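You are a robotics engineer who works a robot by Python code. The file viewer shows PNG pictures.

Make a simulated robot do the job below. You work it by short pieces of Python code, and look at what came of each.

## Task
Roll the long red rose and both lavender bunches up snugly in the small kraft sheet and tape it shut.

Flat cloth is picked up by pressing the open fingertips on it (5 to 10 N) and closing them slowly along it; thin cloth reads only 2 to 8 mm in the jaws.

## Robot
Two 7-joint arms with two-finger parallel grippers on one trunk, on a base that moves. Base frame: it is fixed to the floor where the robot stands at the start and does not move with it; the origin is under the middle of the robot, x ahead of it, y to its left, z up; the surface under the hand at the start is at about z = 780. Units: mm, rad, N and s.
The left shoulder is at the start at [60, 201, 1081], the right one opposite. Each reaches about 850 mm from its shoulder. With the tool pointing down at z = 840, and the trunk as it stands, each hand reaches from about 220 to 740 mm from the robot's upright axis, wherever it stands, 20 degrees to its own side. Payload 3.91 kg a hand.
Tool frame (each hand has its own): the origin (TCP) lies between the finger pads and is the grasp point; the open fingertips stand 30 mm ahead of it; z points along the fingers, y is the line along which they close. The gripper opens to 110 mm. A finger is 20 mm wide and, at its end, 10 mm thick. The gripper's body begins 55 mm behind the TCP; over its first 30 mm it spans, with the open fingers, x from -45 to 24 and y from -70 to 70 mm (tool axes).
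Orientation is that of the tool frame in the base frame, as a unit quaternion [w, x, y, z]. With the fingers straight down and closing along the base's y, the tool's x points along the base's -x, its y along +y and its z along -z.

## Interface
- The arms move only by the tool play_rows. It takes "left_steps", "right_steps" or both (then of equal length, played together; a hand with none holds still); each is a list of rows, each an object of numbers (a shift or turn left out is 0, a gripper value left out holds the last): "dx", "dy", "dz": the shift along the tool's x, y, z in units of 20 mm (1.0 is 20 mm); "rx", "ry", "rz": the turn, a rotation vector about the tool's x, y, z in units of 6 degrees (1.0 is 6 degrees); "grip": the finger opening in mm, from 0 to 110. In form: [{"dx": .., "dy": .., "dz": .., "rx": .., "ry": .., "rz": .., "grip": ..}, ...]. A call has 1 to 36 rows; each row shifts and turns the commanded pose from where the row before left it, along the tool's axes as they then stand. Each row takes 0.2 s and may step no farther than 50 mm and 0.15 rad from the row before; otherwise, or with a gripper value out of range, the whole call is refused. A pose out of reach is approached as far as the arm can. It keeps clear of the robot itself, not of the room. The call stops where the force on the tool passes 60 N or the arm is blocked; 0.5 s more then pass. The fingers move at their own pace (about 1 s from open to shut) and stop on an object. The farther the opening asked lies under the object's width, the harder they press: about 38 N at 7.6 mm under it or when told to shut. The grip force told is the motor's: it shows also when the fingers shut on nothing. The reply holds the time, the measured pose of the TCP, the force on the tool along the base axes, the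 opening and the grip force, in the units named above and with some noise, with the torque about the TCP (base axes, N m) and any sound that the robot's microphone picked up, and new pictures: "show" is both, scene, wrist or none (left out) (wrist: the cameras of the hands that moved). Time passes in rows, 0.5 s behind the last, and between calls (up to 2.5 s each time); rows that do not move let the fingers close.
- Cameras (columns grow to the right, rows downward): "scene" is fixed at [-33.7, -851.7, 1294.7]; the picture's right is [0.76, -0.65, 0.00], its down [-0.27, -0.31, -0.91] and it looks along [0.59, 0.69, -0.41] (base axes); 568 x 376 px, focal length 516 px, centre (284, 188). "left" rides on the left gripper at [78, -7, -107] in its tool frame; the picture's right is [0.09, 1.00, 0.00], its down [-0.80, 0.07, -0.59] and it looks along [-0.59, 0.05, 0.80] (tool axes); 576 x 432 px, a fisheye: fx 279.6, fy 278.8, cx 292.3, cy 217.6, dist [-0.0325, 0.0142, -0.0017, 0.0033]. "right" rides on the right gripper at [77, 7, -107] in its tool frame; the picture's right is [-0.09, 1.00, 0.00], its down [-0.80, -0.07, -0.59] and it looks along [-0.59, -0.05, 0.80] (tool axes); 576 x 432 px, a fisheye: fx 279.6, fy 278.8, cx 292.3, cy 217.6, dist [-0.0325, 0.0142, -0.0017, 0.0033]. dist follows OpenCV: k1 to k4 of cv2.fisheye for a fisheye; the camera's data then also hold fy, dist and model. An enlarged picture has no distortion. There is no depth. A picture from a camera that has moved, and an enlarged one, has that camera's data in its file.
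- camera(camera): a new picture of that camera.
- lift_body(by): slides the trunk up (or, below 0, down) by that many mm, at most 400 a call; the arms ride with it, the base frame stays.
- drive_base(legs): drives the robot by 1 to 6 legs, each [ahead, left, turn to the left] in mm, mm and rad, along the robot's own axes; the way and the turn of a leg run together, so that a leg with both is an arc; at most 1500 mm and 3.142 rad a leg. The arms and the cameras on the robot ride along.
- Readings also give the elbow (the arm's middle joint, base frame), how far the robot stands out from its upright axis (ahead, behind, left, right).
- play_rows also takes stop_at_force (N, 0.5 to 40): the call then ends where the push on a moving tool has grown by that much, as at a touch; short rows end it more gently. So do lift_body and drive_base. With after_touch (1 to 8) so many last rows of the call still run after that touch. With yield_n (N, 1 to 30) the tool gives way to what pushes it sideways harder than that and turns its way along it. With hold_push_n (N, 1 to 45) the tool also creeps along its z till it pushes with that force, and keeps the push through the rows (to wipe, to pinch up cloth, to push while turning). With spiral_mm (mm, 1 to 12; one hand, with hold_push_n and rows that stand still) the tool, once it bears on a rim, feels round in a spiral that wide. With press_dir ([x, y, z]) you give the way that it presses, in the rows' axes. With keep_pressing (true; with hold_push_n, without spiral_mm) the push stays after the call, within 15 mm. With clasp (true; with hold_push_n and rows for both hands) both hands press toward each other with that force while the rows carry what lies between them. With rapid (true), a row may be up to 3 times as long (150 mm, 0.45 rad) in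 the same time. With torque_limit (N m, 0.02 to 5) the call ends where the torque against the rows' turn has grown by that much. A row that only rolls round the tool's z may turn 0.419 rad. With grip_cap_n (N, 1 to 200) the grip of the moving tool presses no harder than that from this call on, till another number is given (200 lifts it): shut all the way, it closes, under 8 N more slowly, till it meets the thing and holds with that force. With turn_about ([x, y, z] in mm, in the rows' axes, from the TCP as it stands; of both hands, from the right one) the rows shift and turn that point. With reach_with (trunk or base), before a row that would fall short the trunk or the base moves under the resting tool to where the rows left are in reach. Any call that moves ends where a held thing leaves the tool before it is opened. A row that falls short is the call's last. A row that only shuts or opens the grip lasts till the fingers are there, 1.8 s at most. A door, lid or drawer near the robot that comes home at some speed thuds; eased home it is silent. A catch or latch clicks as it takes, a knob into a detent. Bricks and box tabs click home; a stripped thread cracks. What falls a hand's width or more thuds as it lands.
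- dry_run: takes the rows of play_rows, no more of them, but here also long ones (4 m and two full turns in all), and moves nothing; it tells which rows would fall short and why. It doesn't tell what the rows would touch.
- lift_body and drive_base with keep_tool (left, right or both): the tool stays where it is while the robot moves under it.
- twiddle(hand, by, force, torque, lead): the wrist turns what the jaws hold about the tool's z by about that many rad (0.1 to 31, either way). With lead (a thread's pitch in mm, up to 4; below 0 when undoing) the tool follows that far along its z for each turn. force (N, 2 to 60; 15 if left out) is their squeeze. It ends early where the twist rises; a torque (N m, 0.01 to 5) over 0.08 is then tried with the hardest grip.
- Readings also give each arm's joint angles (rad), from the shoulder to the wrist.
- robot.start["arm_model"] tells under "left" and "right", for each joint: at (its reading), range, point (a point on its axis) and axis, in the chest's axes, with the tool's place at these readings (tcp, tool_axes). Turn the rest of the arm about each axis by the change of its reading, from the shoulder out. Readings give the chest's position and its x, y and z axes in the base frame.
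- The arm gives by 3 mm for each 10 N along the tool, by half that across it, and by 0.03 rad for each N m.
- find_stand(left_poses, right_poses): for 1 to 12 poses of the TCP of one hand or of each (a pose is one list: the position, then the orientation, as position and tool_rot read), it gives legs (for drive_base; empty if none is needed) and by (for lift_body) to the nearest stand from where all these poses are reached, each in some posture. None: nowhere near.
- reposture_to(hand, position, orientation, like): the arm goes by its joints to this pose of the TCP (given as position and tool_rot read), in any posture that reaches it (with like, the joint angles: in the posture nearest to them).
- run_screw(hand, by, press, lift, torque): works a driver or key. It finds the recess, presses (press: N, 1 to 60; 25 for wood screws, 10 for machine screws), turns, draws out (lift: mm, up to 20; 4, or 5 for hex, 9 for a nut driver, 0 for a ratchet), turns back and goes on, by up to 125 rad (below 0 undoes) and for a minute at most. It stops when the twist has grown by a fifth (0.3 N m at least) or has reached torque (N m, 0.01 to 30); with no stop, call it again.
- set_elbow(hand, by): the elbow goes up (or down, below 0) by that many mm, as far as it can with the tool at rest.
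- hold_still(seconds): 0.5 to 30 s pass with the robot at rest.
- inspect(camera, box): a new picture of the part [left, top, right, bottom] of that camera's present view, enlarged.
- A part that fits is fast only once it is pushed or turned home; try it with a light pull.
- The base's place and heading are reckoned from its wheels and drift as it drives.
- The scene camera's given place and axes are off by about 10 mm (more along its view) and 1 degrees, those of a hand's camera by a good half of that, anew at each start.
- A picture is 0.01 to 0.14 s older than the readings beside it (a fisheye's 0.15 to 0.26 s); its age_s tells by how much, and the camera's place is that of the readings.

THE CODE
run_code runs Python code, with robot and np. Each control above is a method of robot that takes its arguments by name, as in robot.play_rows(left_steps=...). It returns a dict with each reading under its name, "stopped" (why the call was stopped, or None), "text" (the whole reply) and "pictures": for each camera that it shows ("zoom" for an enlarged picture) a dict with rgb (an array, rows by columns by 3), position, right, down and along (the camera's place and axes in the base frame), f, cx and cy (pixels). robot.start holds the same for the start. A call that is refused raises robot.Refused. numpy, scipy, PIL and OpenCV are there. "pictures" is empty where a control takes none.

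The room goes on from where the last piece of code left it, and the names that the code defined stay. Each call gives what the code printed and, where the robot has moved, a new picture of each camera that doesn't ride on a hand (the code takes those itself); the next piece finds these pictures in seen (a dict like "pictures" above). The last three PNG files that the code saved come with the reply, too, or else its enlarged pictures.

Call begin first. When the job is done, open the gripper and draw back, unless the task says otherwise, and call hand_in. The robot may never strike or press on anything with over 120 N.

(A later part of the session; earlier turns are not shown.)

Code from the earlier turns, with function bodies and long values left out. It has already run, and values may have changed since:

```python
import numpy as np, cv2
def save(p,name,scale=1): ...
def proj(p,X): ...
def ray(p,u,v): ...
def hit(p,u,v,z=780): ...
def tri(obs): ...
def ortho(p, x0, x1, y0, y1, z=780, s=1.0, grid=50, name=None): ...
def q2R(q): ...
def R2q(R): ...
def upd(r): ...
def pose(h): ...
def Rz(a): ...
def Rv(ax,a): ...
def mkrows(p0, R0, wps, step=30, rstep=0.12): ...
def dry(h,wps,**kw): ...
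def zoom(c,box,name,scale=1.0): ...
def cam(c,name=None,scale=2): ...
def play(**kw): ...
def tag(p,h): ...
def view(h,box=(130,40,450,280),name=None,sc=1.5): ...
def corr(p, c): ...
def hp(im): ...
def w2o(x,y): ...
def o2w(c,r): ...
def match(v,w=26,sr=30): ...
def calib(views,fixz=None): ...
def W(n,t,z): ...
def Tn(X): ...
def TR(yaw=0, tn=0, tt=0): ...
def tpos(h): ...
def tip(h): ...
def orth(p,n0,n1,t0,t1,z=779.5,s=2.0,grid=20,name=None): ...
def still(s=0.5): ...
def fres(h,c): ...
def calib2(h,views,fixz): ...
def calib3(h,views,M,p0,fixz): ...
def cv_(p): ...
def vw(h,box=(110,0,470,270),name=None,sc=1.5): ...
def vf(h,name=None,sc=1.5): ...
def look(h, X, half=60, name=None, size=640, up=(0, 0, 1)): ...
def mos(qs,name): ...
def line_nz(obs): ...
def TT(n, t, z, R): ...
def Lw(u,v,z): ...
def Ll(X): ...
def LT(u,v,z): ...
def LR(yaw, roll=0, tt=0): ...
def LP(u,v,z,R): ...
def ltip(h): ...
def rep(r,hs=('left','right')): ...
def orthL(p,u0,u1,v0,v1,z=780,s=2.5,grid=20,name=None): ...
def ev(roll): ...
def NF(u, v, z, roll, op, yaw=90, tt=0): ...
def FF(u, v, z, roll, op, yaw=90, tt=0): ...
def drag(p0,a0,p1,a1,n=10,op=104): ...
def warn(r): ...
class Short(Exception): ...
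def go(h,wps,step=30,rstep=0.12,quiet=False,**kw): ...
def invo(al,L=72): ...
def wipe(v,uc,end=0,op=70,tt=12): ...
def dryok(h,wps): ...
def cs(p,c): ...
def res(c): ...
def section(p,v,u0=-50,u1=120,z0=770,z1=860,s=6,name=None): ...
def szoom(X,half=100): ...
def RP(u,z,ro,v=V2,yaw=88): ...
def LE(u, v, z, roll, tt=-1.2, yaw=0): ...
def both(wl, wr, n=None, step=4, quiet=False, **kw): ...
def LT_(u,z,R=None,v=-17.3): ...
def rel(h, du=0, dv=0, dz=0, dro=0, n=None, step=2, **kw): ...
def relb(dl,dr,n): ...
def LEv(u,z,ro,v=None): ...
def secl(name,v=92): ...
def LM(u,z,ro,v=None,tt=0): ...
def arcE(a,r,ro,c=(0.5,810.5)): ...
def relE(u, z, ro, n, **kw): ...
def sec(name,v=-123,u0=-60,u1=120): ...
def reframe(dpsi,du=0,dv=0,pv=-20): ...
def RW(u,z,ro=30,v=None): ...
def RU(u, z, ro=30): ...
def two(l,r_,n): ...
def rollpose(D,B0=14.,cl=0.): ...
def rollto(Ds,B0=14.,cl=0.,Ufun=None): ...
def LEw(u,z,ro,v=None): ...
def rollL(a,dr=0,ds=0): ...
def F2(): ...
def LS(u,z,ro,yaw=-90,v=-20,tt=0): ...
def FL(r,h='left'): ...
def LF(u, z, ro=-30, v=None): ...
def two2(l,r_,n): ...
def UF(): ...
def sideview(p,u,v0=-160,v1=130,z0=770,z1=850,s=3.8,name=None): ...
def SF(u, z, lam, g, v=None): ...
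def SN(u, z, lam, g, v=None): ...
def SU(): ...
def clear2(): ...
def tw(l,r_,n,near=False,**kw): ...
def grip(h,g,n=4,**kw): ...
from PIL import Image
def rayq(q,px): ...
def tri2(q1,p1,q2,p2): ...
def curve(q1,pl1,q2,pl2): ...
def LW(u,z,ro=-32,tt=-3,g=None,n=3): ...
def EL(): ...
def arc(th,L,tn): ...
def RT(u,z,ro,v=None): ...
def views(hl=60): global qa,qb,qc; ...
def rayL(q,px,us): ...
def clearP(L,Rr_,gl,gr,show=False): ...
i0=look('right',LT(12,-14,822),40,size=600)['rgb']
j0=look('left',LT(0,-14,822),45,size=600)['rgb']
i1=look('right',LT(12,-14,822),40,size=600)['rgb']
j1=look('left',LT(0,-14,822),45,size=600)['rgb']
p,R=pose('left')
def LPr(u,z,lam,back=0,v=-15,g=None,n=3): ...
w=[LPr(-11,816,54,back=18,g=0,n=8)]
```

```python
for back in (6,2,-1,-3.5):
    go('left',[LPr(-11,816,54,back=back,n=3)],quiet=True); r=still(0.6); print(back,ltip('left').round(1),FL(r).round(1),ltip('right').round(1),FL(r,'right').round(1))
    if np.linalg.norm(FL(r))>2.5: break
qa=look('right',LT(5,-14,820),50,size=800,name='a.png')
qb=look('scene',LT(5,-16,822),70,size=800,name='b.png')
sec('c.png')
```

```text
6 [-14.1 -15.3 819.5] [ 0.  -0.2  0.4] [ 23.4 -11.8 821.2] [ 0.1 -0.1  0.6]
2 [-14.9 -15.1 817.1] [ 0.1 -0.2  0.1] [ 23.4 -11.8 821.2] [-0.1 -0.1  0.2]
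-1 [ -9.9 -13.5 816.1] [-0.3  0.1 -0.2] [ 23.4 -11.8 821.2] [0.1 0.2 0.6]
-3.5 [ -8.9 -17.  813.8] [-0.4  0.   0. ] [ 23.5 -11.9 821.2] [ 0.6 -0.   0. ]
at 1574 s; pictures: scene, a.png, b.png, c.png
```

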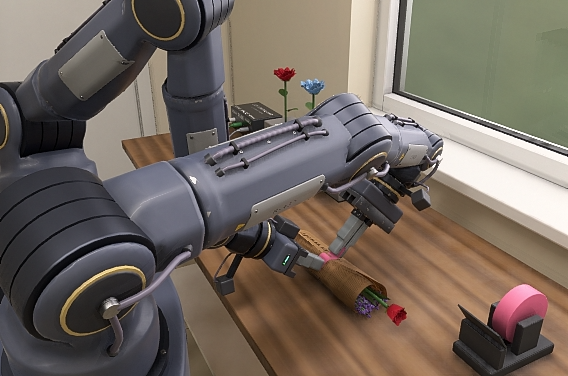

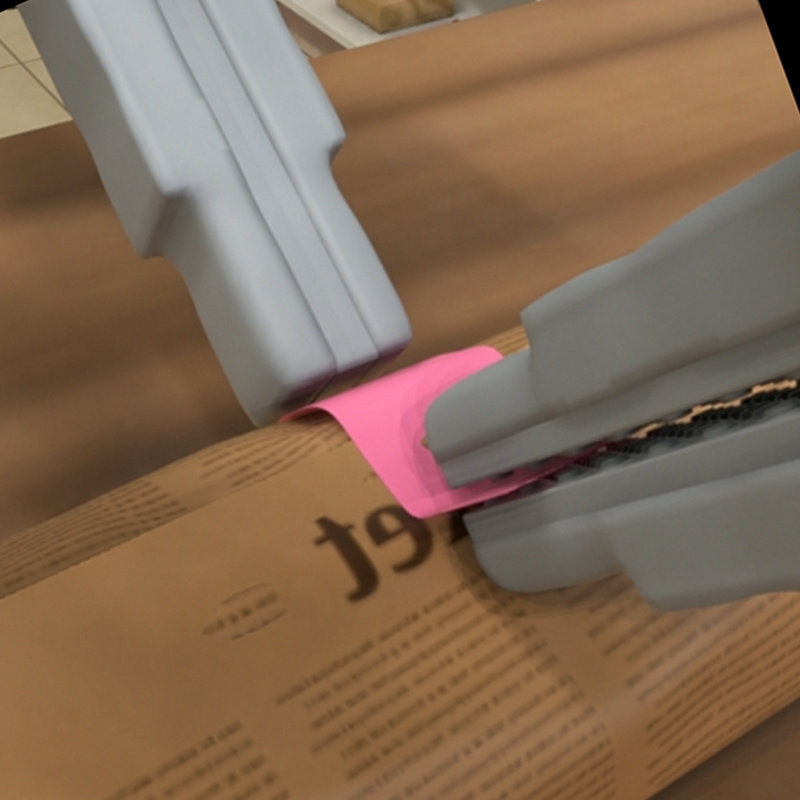

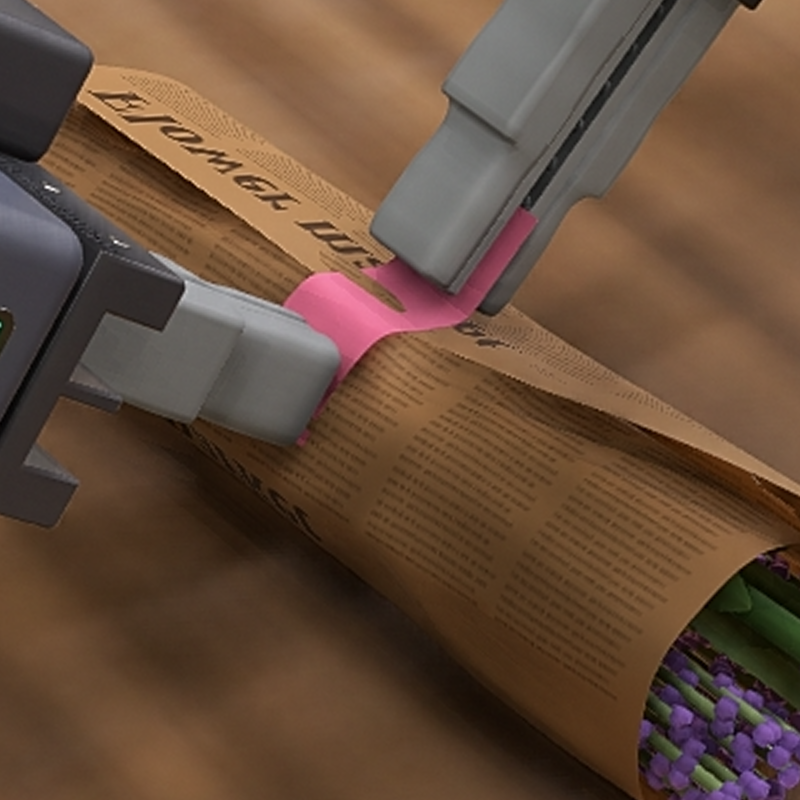

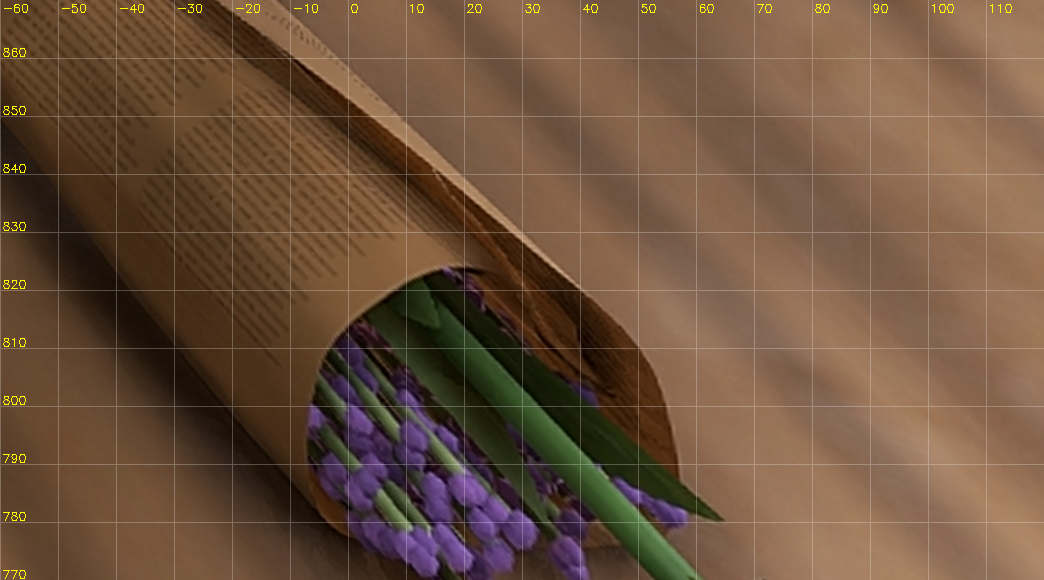

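```python
def both_press(dl,dr,n=3):
    pl,Rl=pose('left'); pr,Rr=pose('right')
    both((pl+Rl[:,2]*dl,Rl,None),(pr+Rr[:,2]*dr,Rr,None),n=n,quiet=True)
    r=still(0.6); print(ltip('left').round(1),FL(r).round(1),ltip('right').round(1),FL(r,'right').round(1)); return r
for k in range(4):
    r=both_press(2,1.2)
    if max(np.linalg.norm(FL(r)),np.linalg.norm(FL(r,'right')))>2.5: break
qa=look('right',LT(5,-14,820),50,size=800,name='a.png')
qb=look('scene',LT(5,-16,822),70,size=800,name='b.png')
sec('c.png')
```

```text
[ -7.7 -16.9 810.9] [-0.5  0.2  0.3] [ 23.3 -11.7 820.9] [ 0.3 -0.7  0.1]
[ -4.  -17.6 812.1] [-1.1 -0.3  0.8] [ 22.5 -12.2 818.9] [0.9 0.5 0.4]
[ -4.1 -17.8 810.2] [-1.3  0.3  0.9] [ 23.7 -12.8 818.7] [1.7 0.1 0.4]
[ -1.5 -15.8 809.6] [-1.3 -0.4  0. ] [ 21.2 -12.5 819.4] [ 1.9 -0.1  0.5]
at 1580 s; pictures: scene, a.png, b.png, c.png
```

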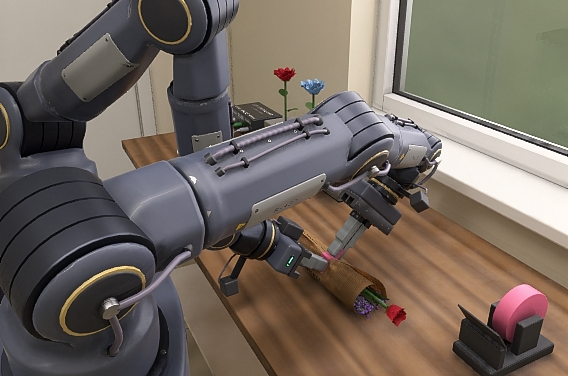

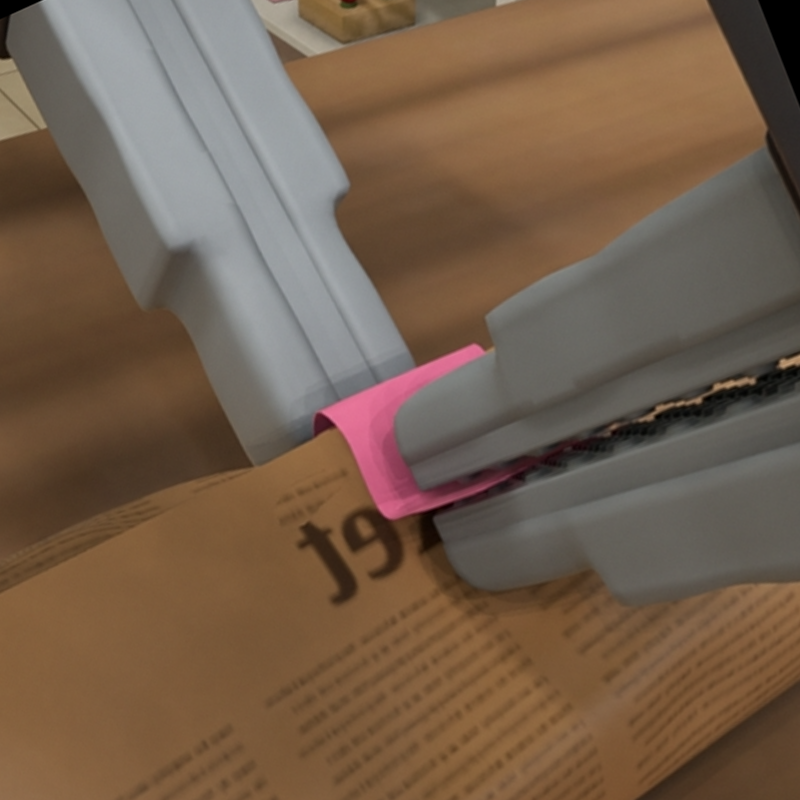

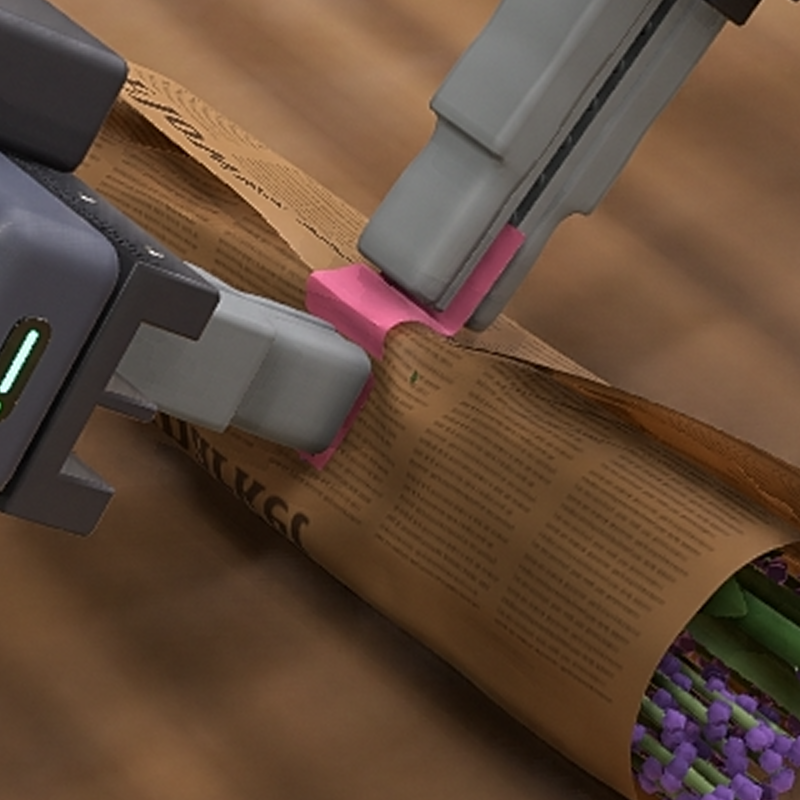

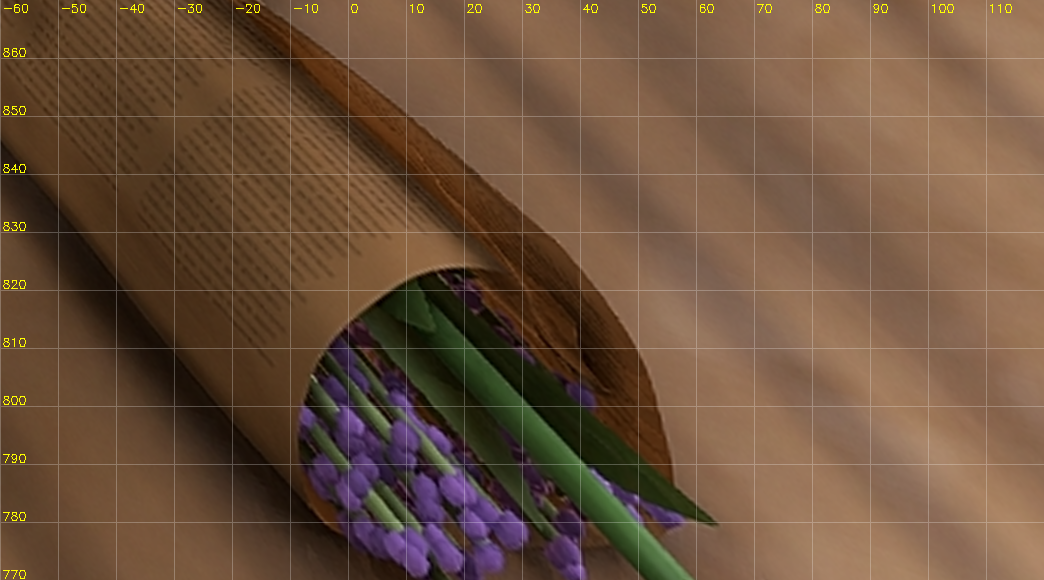

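```python
both(LPr(-11,816,54,back=-3)[:2]+(None,),(*RT(24,821,44),None),n=4,quiet=True)
go('left',[LPr(-11,816,54,back=20,n=6)],quiet=True); r=F2()
qa=look('right',LT(5,-14,820),50,size=800,name='a.png')
qb=look('scene',LT(10,-20,815),110,size=900,name='b.png')
sec('c.png')
```

```text
t=1583.8 stop=None
 left ltip=[-28.  -14.4 828.8] F=[ 0.1  0.1 -0.3] op=0.2 gf=29.3
 right ltip=[ 24.8 -10.8 819.7] F=[-0.2  0.3  0.5] op=1.6 gf=37.8
at 1584 s; pictures: scene, a.png, b.png, c.png
```

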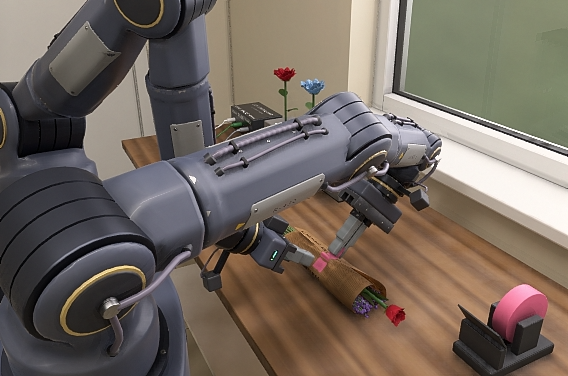

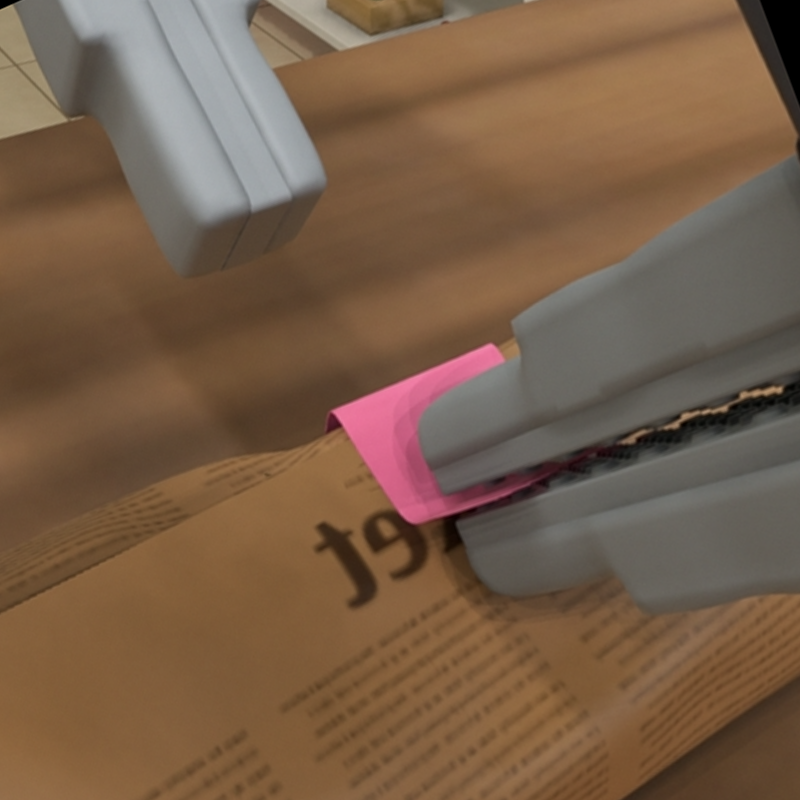

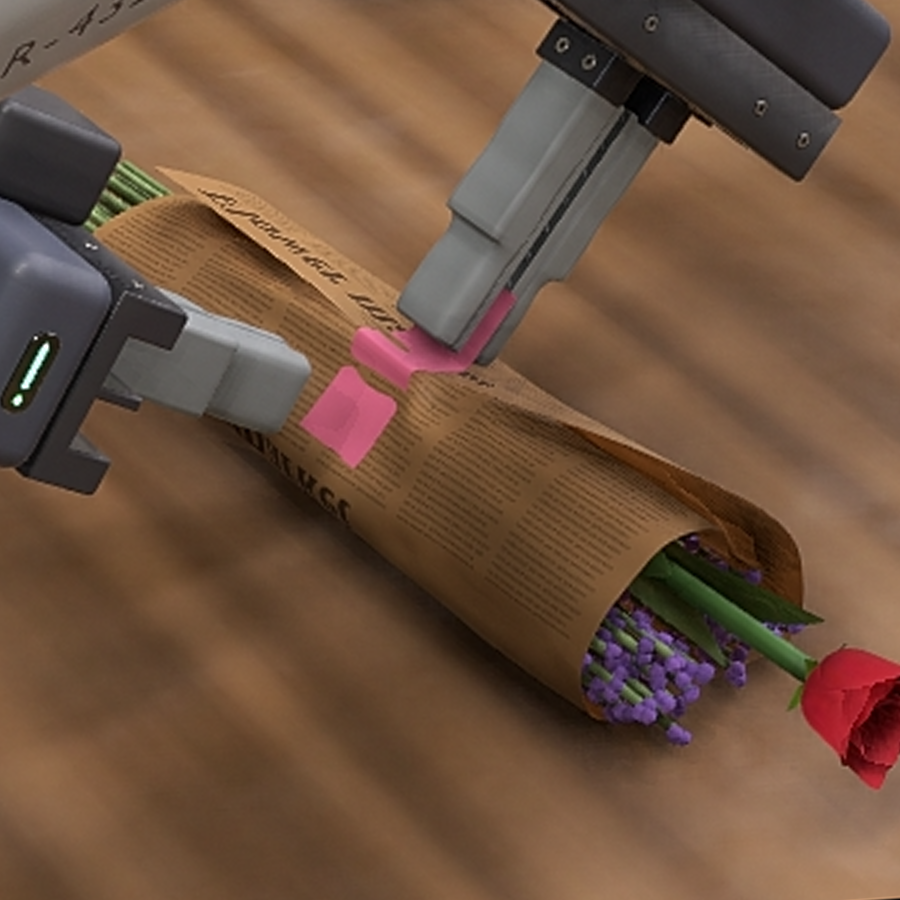

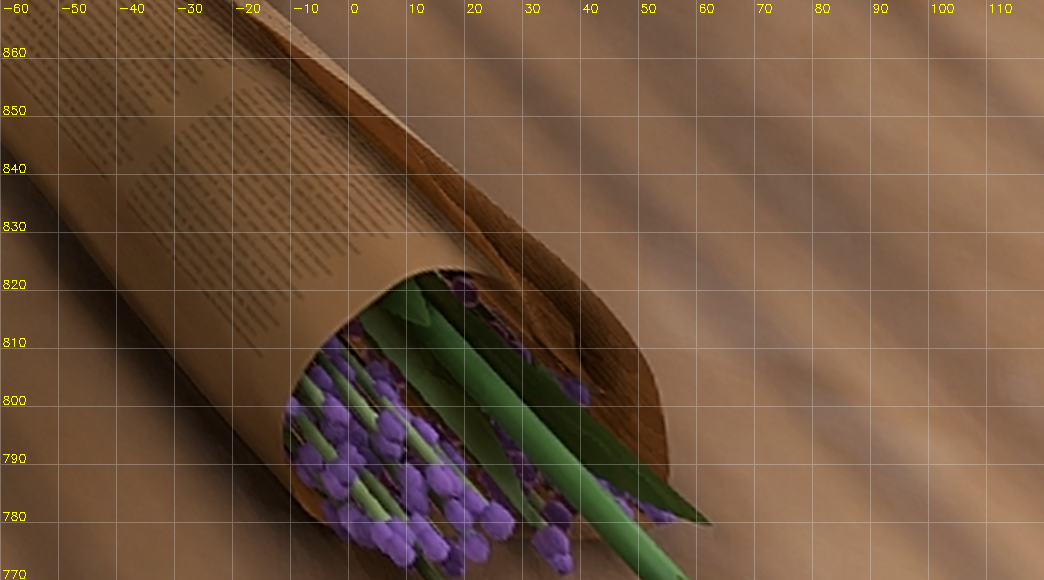

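```python
go('right',[(*RT(23,822.5,44),9,5)],quiet=True); r=F2()
i0=look('right',LT(25,-14,825),40,size=600)['rgb']; j0=look('scene',LT(15,-14,822),50,size=600)['rgb']
p,R=pose('right')
go('right',[(p-R[:,2]*6,R,9,4)],quiet=True); r=F2()
i1=look('right',LT(25,-14,825),40,size=600)['rgb']; j1=look('scene',LT(15,-14,822),50,size=600)['rgb']
Image.fromarray(np.hstack([i0,i1])).save('a.png'); Image.fromarray(np.hstack([j0,j1])).save('b.png')
```

```text
t=1585.3 stop=None
 left ltip=[-28.  -14.5 828.8] F=[ 0.4  0.3 -0.3] op=0.2 gf=29.9
 right ltip=[ 23.7 -11.8 821. ] F=[ 0.2 -0.2  0.1] op=9.2 gf=0.1
t=1587.1 stop=None
 left ltip=[-28.  -14.5 828.8] F=[-0.2  0.2  0.3] op=0.2 gf=29.6
 right ltip=[ 27.1 -10.4 826.2] F=[-0.1 -0.2 -0. ] op=9.2 gf=0.1
at 1587 s; pictures: scene, a.png, b.png
```

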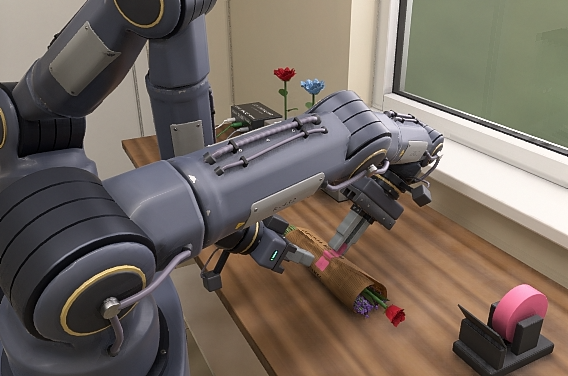

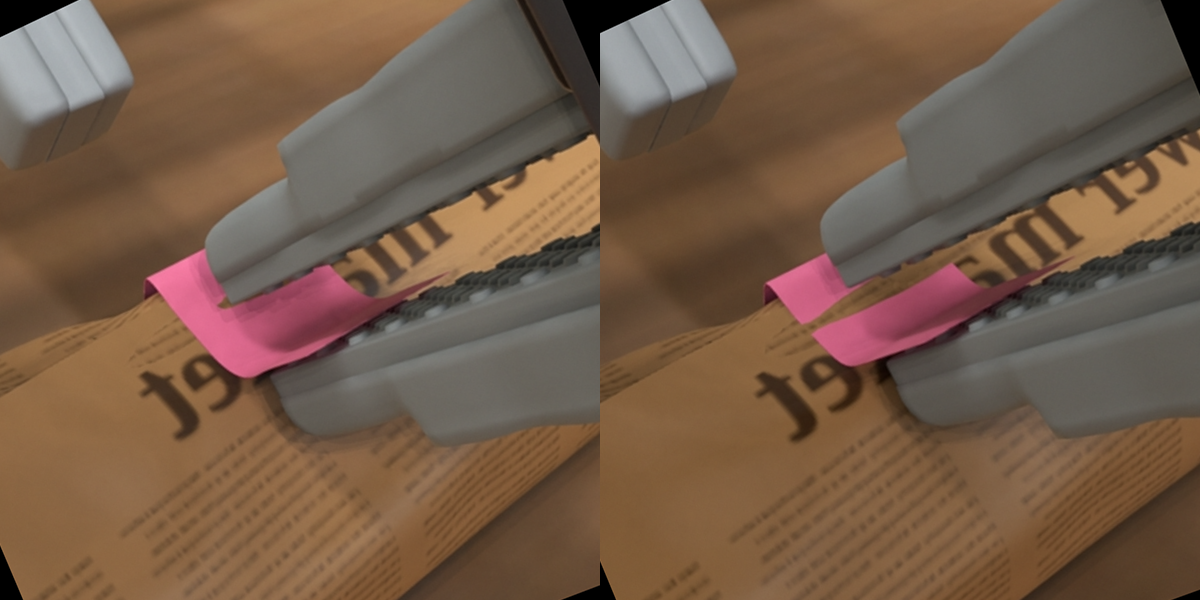

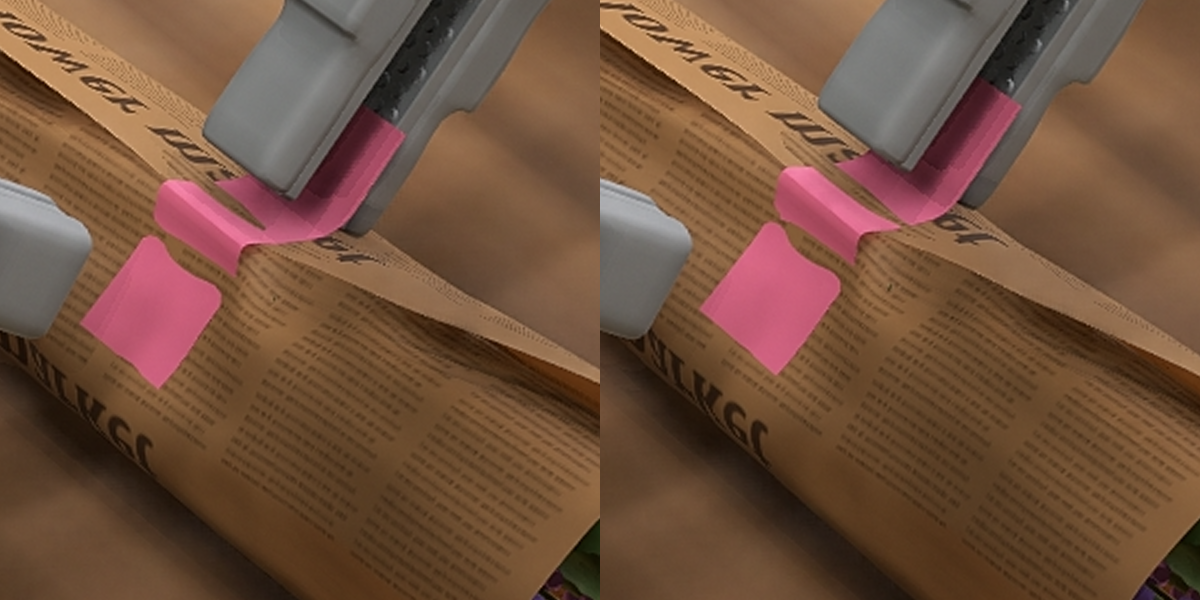

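```python
go('right',[(*RT(33,827,40),12,4)],quiet=True); r=F2()
i0=look('right',LT(25,-14,825),40,size=700)['rgb']; j0=look('scene',LT(15,-14,822),50,size=700)['rgb']
Image.fromarray(np.hstack([i0,j0])).save('a.png')
sec('c.png')
```

```text
t=1588.8 stop=None
 left ltip=[-28.  -14.5 828.8] F=[-0.2 -0.3 -0.1] op=0.2 gf=29.2
 right ltip=[ 33.5 -12.5 827.1] F=[-0.3  0.  -0.1] op=12.1 gf=0.2
at 1589 s; pictures: scene, a.png, c.png
```

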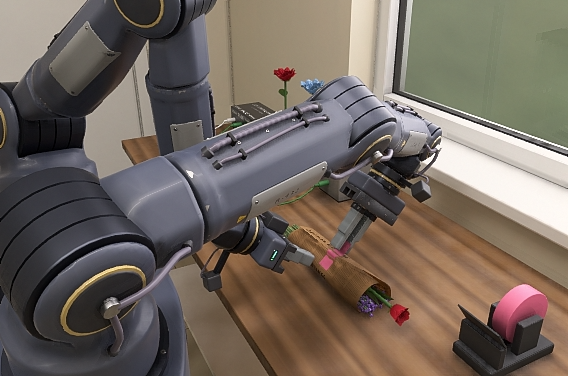

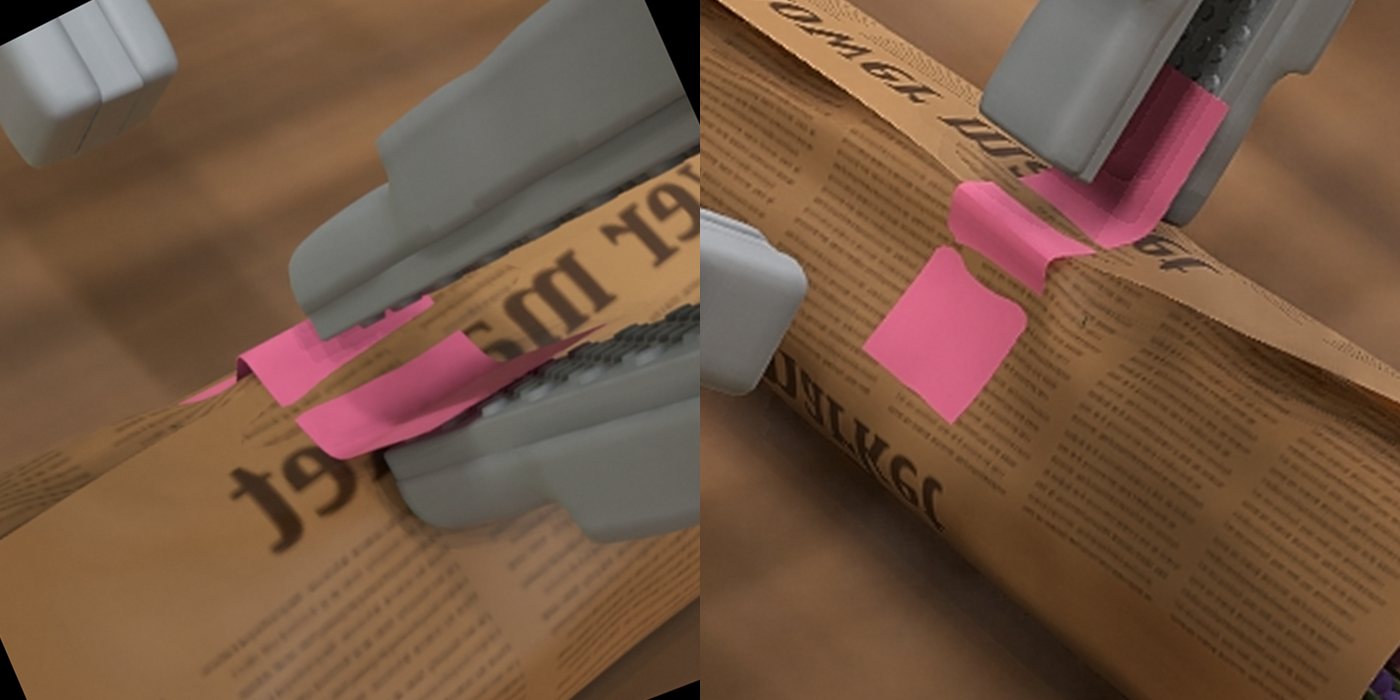

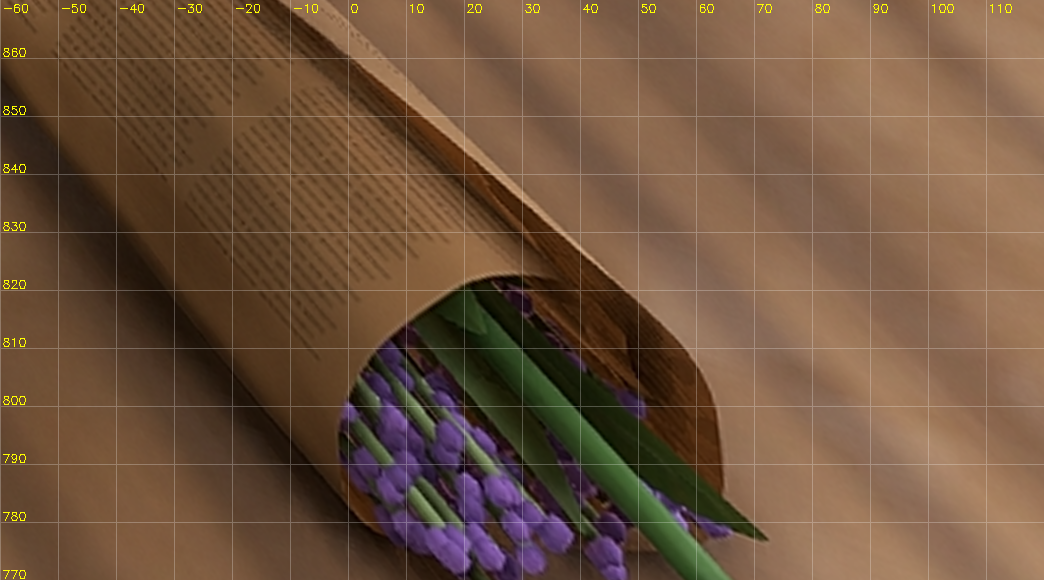

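```python
def RN(u,z,ro,g,n=3): # right, by the near (upper) finger's inner tip edge
    a=np.radians(ro); m=np.array([u,z])+g/2*np.array([np.cos(a),-np.sin(a)]); return (*RT(m[0],m[1],ro),g,n)
go('right',[RN(29.5,824,28,9,4),RN(29.5,819.5,22,8,4)],quiet=True); r=F2()
def pair():
    return np.hstack([look('right',LT(32,-14,822),40,size=600)['rgb'],look('scene',LT(25,-14,820),50,size=600)['rgb']])
p0=pair()
go('right',[RN(29.5,819.5,22,14,4)],quiet=True,grip_cap_n=8); r=still(1.0); rep(r)
p1=pair()
Image.fromarray(np.vstack([p0,p1])).save('a.png')
```

```text
t=1591.7 stop=None
 left ltip=[-28.  -14.5 828.8] F=[-0.3 -0.2 -0.2] op=0.2 gf=29.9
 right ltip=[ 32.2 -12.  818.5] F=[ 0.1 -0.2  0.1] op=8.4 gf=0.0
t=1593.9 stop=None
 left ltip=[-28.  -14.5 828.8] F=[0.2 0.1 0.1] op=0.2 gf=30.1
 right ltip=[ 35.4 -11.  817.5] F=[ 0.2 -0.2  0.3] op=14.0 gf=0.1
at 1594 s; pictures: scene, a.png
```

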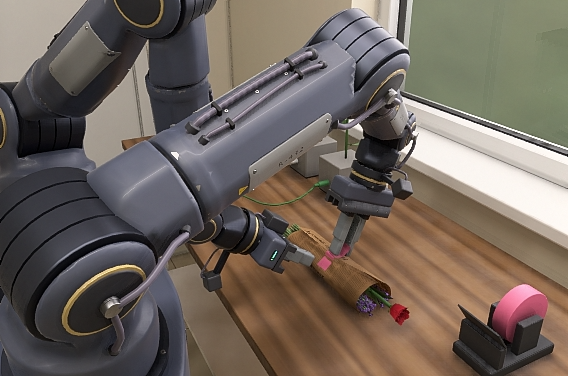

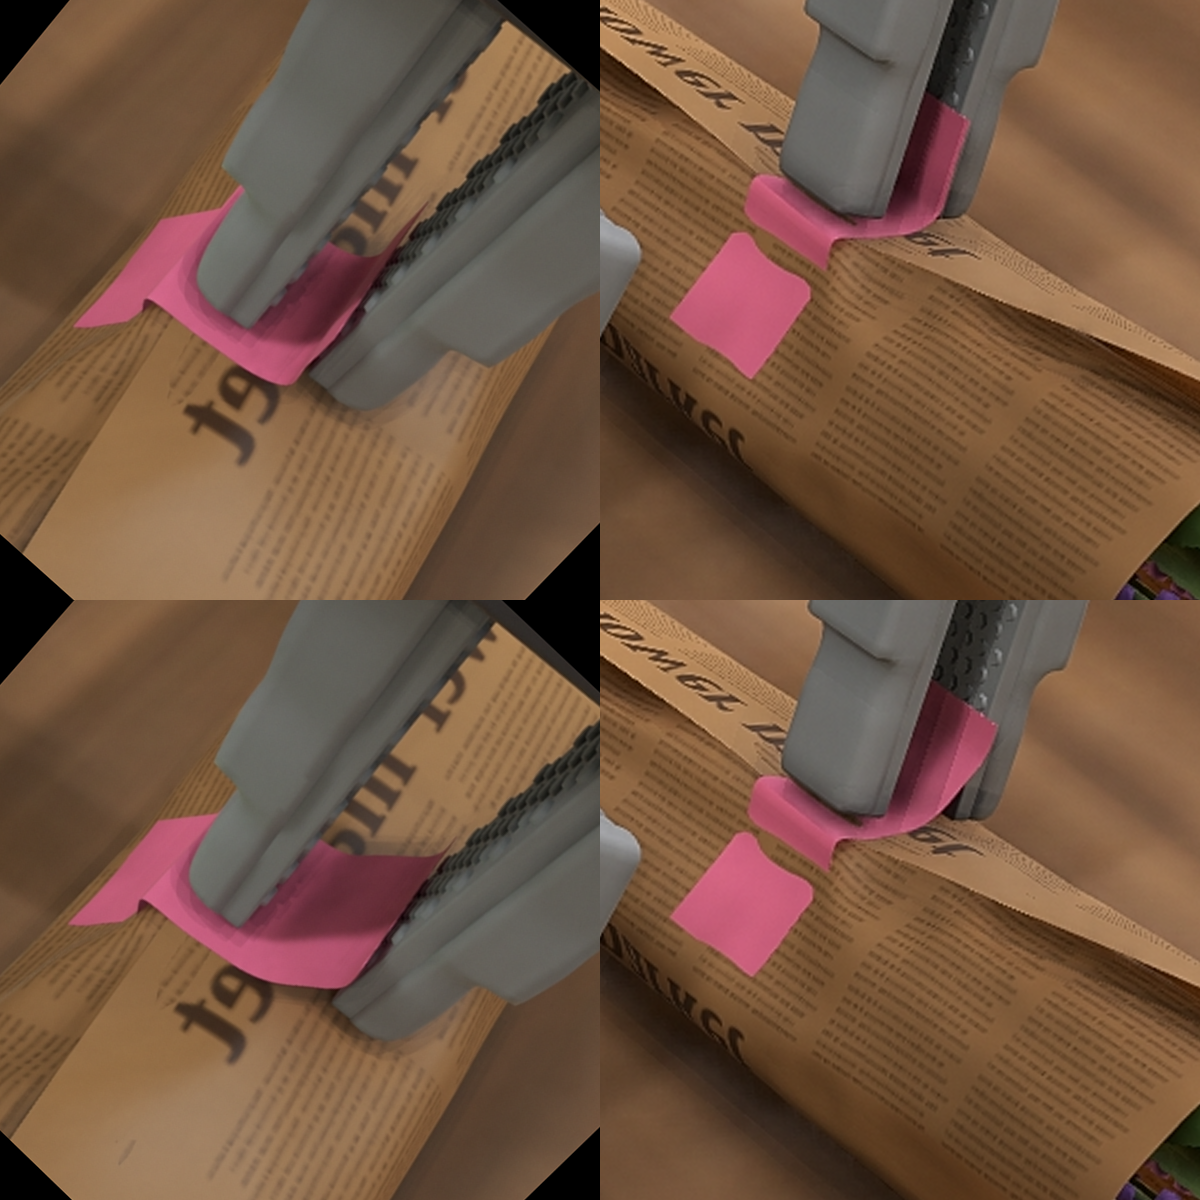

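```python
go('right',[RN(29.5,819.5,22,21,5)],quiet=True); r=still(1.0); rep(r)
p0=pair()
go('right',[RN(29.5,819.5,21,30,6)],quiet=True); r=still(1.0); rep(r)
p1=pair()
Image.fromarray(np.vstack([p0,p1])).save('a.png')
```

```text
t=1596.0 stop=None
 left ltip=[-28.  -14.5 828.8] F=[ 0.3 -0.   0.1] op=0.2 gf=29.7
 right ltip=[ 38.8 -11.3 814.4] F=[0.2 0.1 0.4] op=20.9 gf=0.1
t=1598.4 stop=None
 left ltip=[-28.  -14.5 828.8] F=[-0.1 -0.1 -0.1] op=0.2 gf=29.7
 right ltip=[ 45.2 -10.8 814. ] F=[0.1 0.2 0. ] op=29.9 gf=0.0
at 1598 s; pictures: scene, a.png
```

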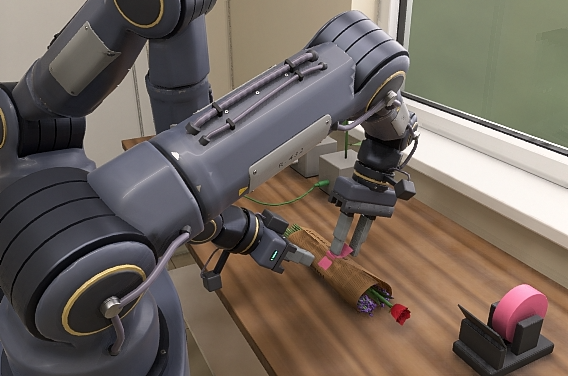

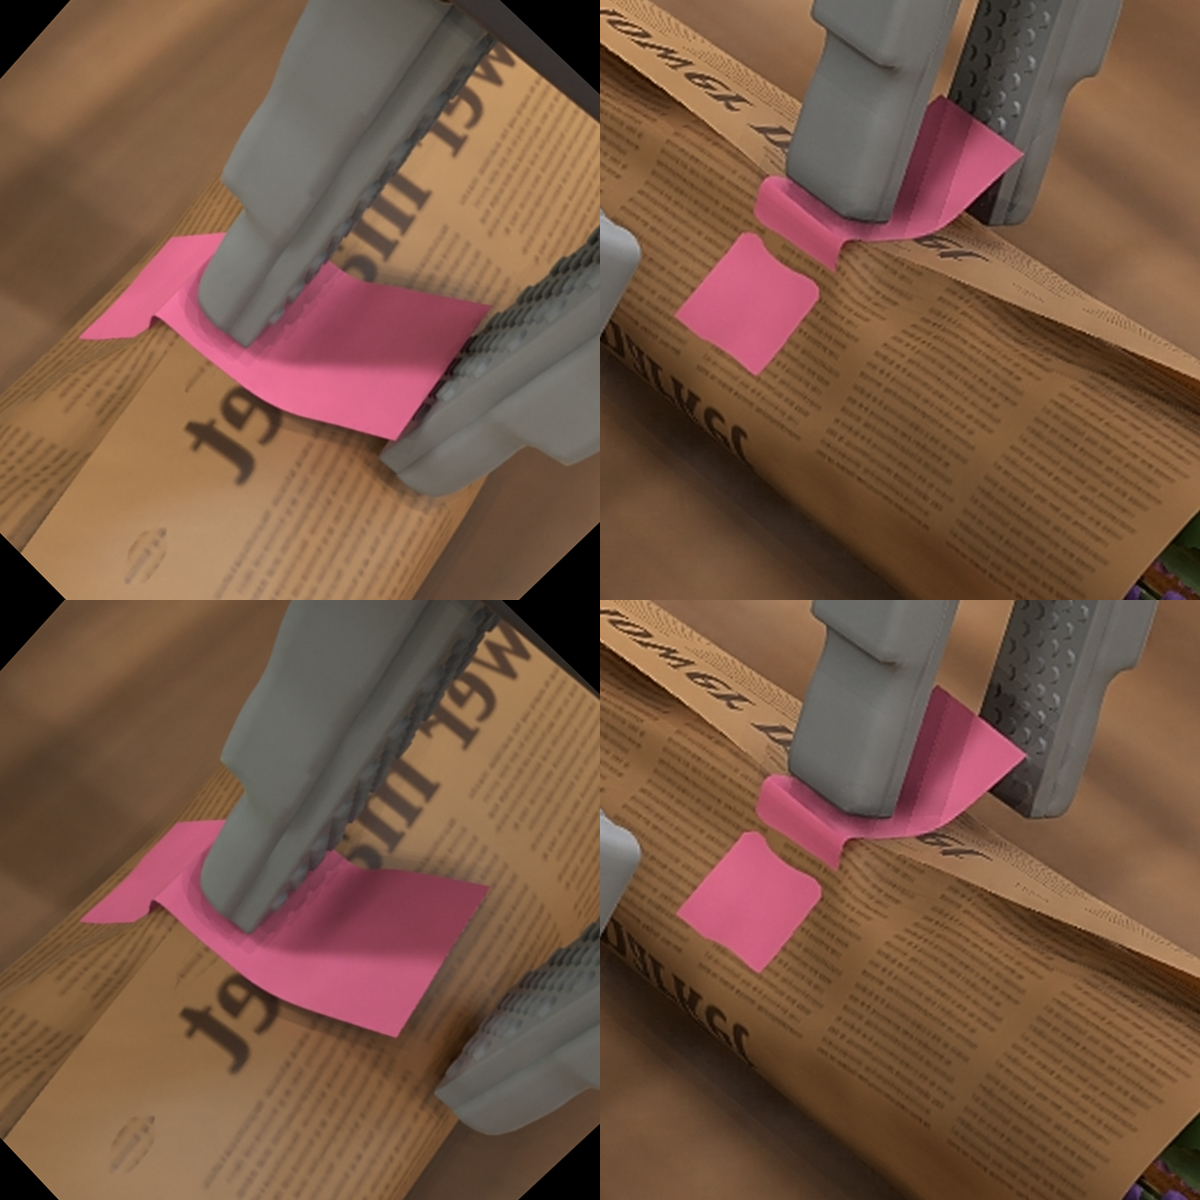

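```python
go('right',[RN(31,826,21,34,3),RN(36,852,21,34,4)],quiet=True,grip_cap_n=200); r=F2()
p0=pair()
go('right',[(*RT(52,848,25),0,6)],quiet=True); r=F2()
qa=look('right',LT(30,-14,820),60,size=800,name='a.png')
qb=look('scene',LT(20,-20,815),130,size=900,name='b.png')
sec('c.png')
```

```text
t=1600.7 stop=None
 left ltip=[-28.  -14.5 828.8] F=[-0.   0.3 -0.3] op=0.2 gf=29.8
 right ltip=[ 51.2 -12.8 845.7] F=[ 0.  -0.1 -0.3] op=34.4 gf=0.1
t=1602.7 stop=None
 left ltip=[-28.  -14.5 828.8] F=[-0.3  0.1 -0.2] op=0.2 gf=29.4
 right ltip=[ 51.5 -10.8 847. ] F=[-0.2 -0.1  0. ] op=0.1 gf=28.6
at 1603 s; pictures: scene, a.png, b.png, c.png
```

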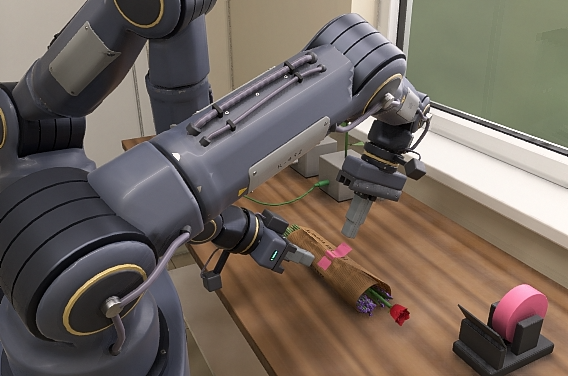

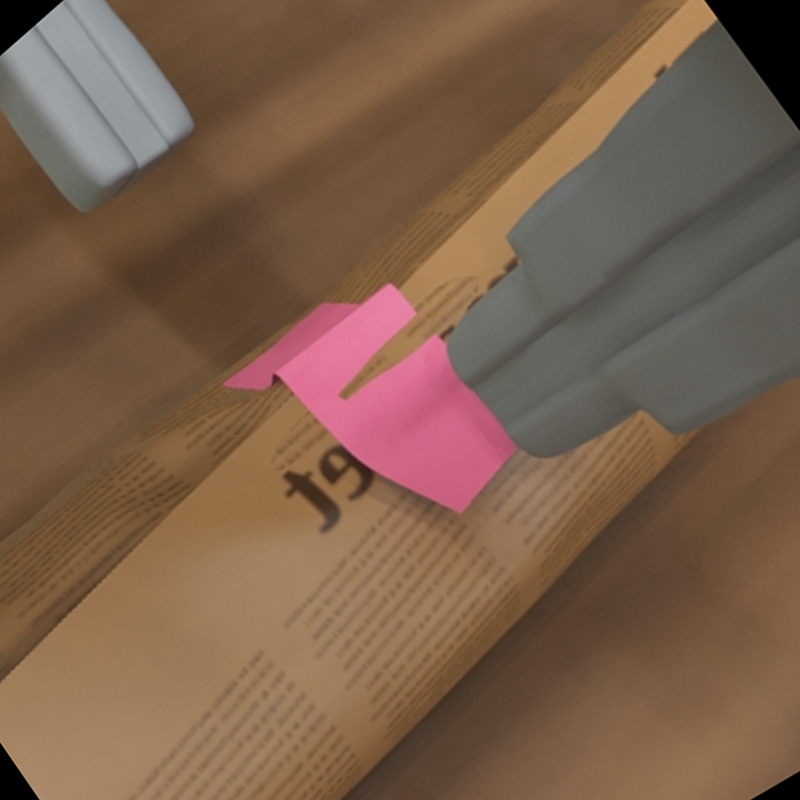

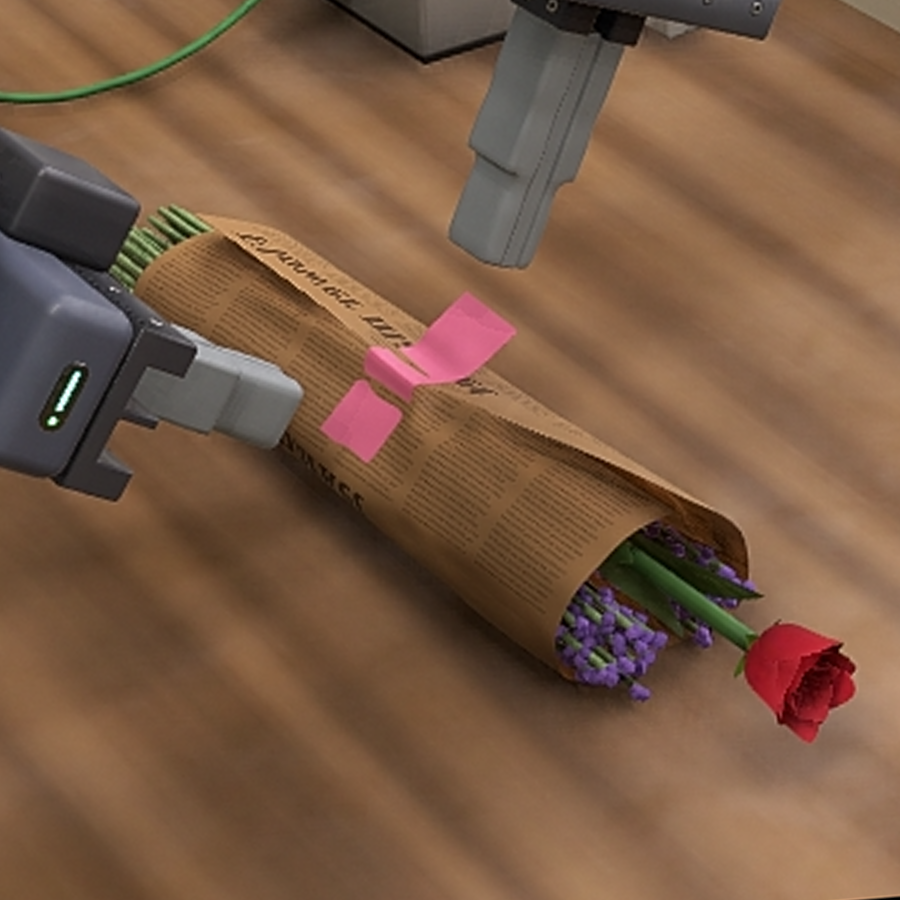

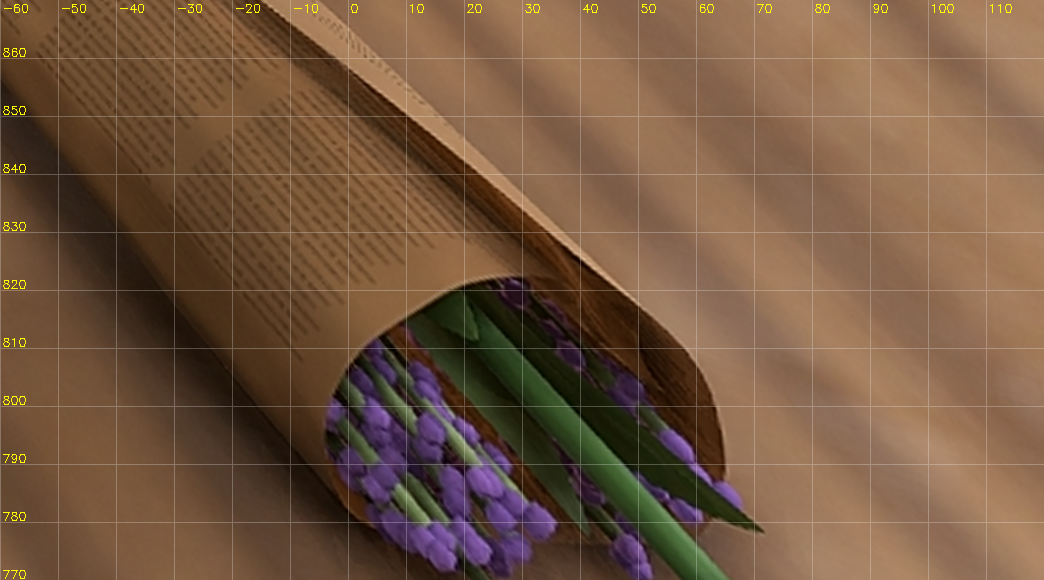

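```python
VT=-15
go('right',[(*RT(47,832,27),0,4)],quiet=True)
for (u,z) in [(46,822),(44.5,817),(43.5,814)]:
    go('right',[(*RT(u,z,29),0,3)],quiet=True); r=still(0.8); print(ltip('right').round(1),FL(r,'right').round(1))
    if np.linalg.norm(FL(r,'right'))>1.5: break
p0=pair(); Image.fromarray(p0).save('a.png'); sec('c.png')
```

```text
[ 45.4 -15.1 822.1] [0.2 0.1 0.1]
[ 45.1 -13.2 817.5] [-0.1 -0.2  0.2]
[ 43.2 -16.9 814. ] [ 0.1  0.1 -0.2]
at 1609 s; pictures: scene, a.png, c.png
```

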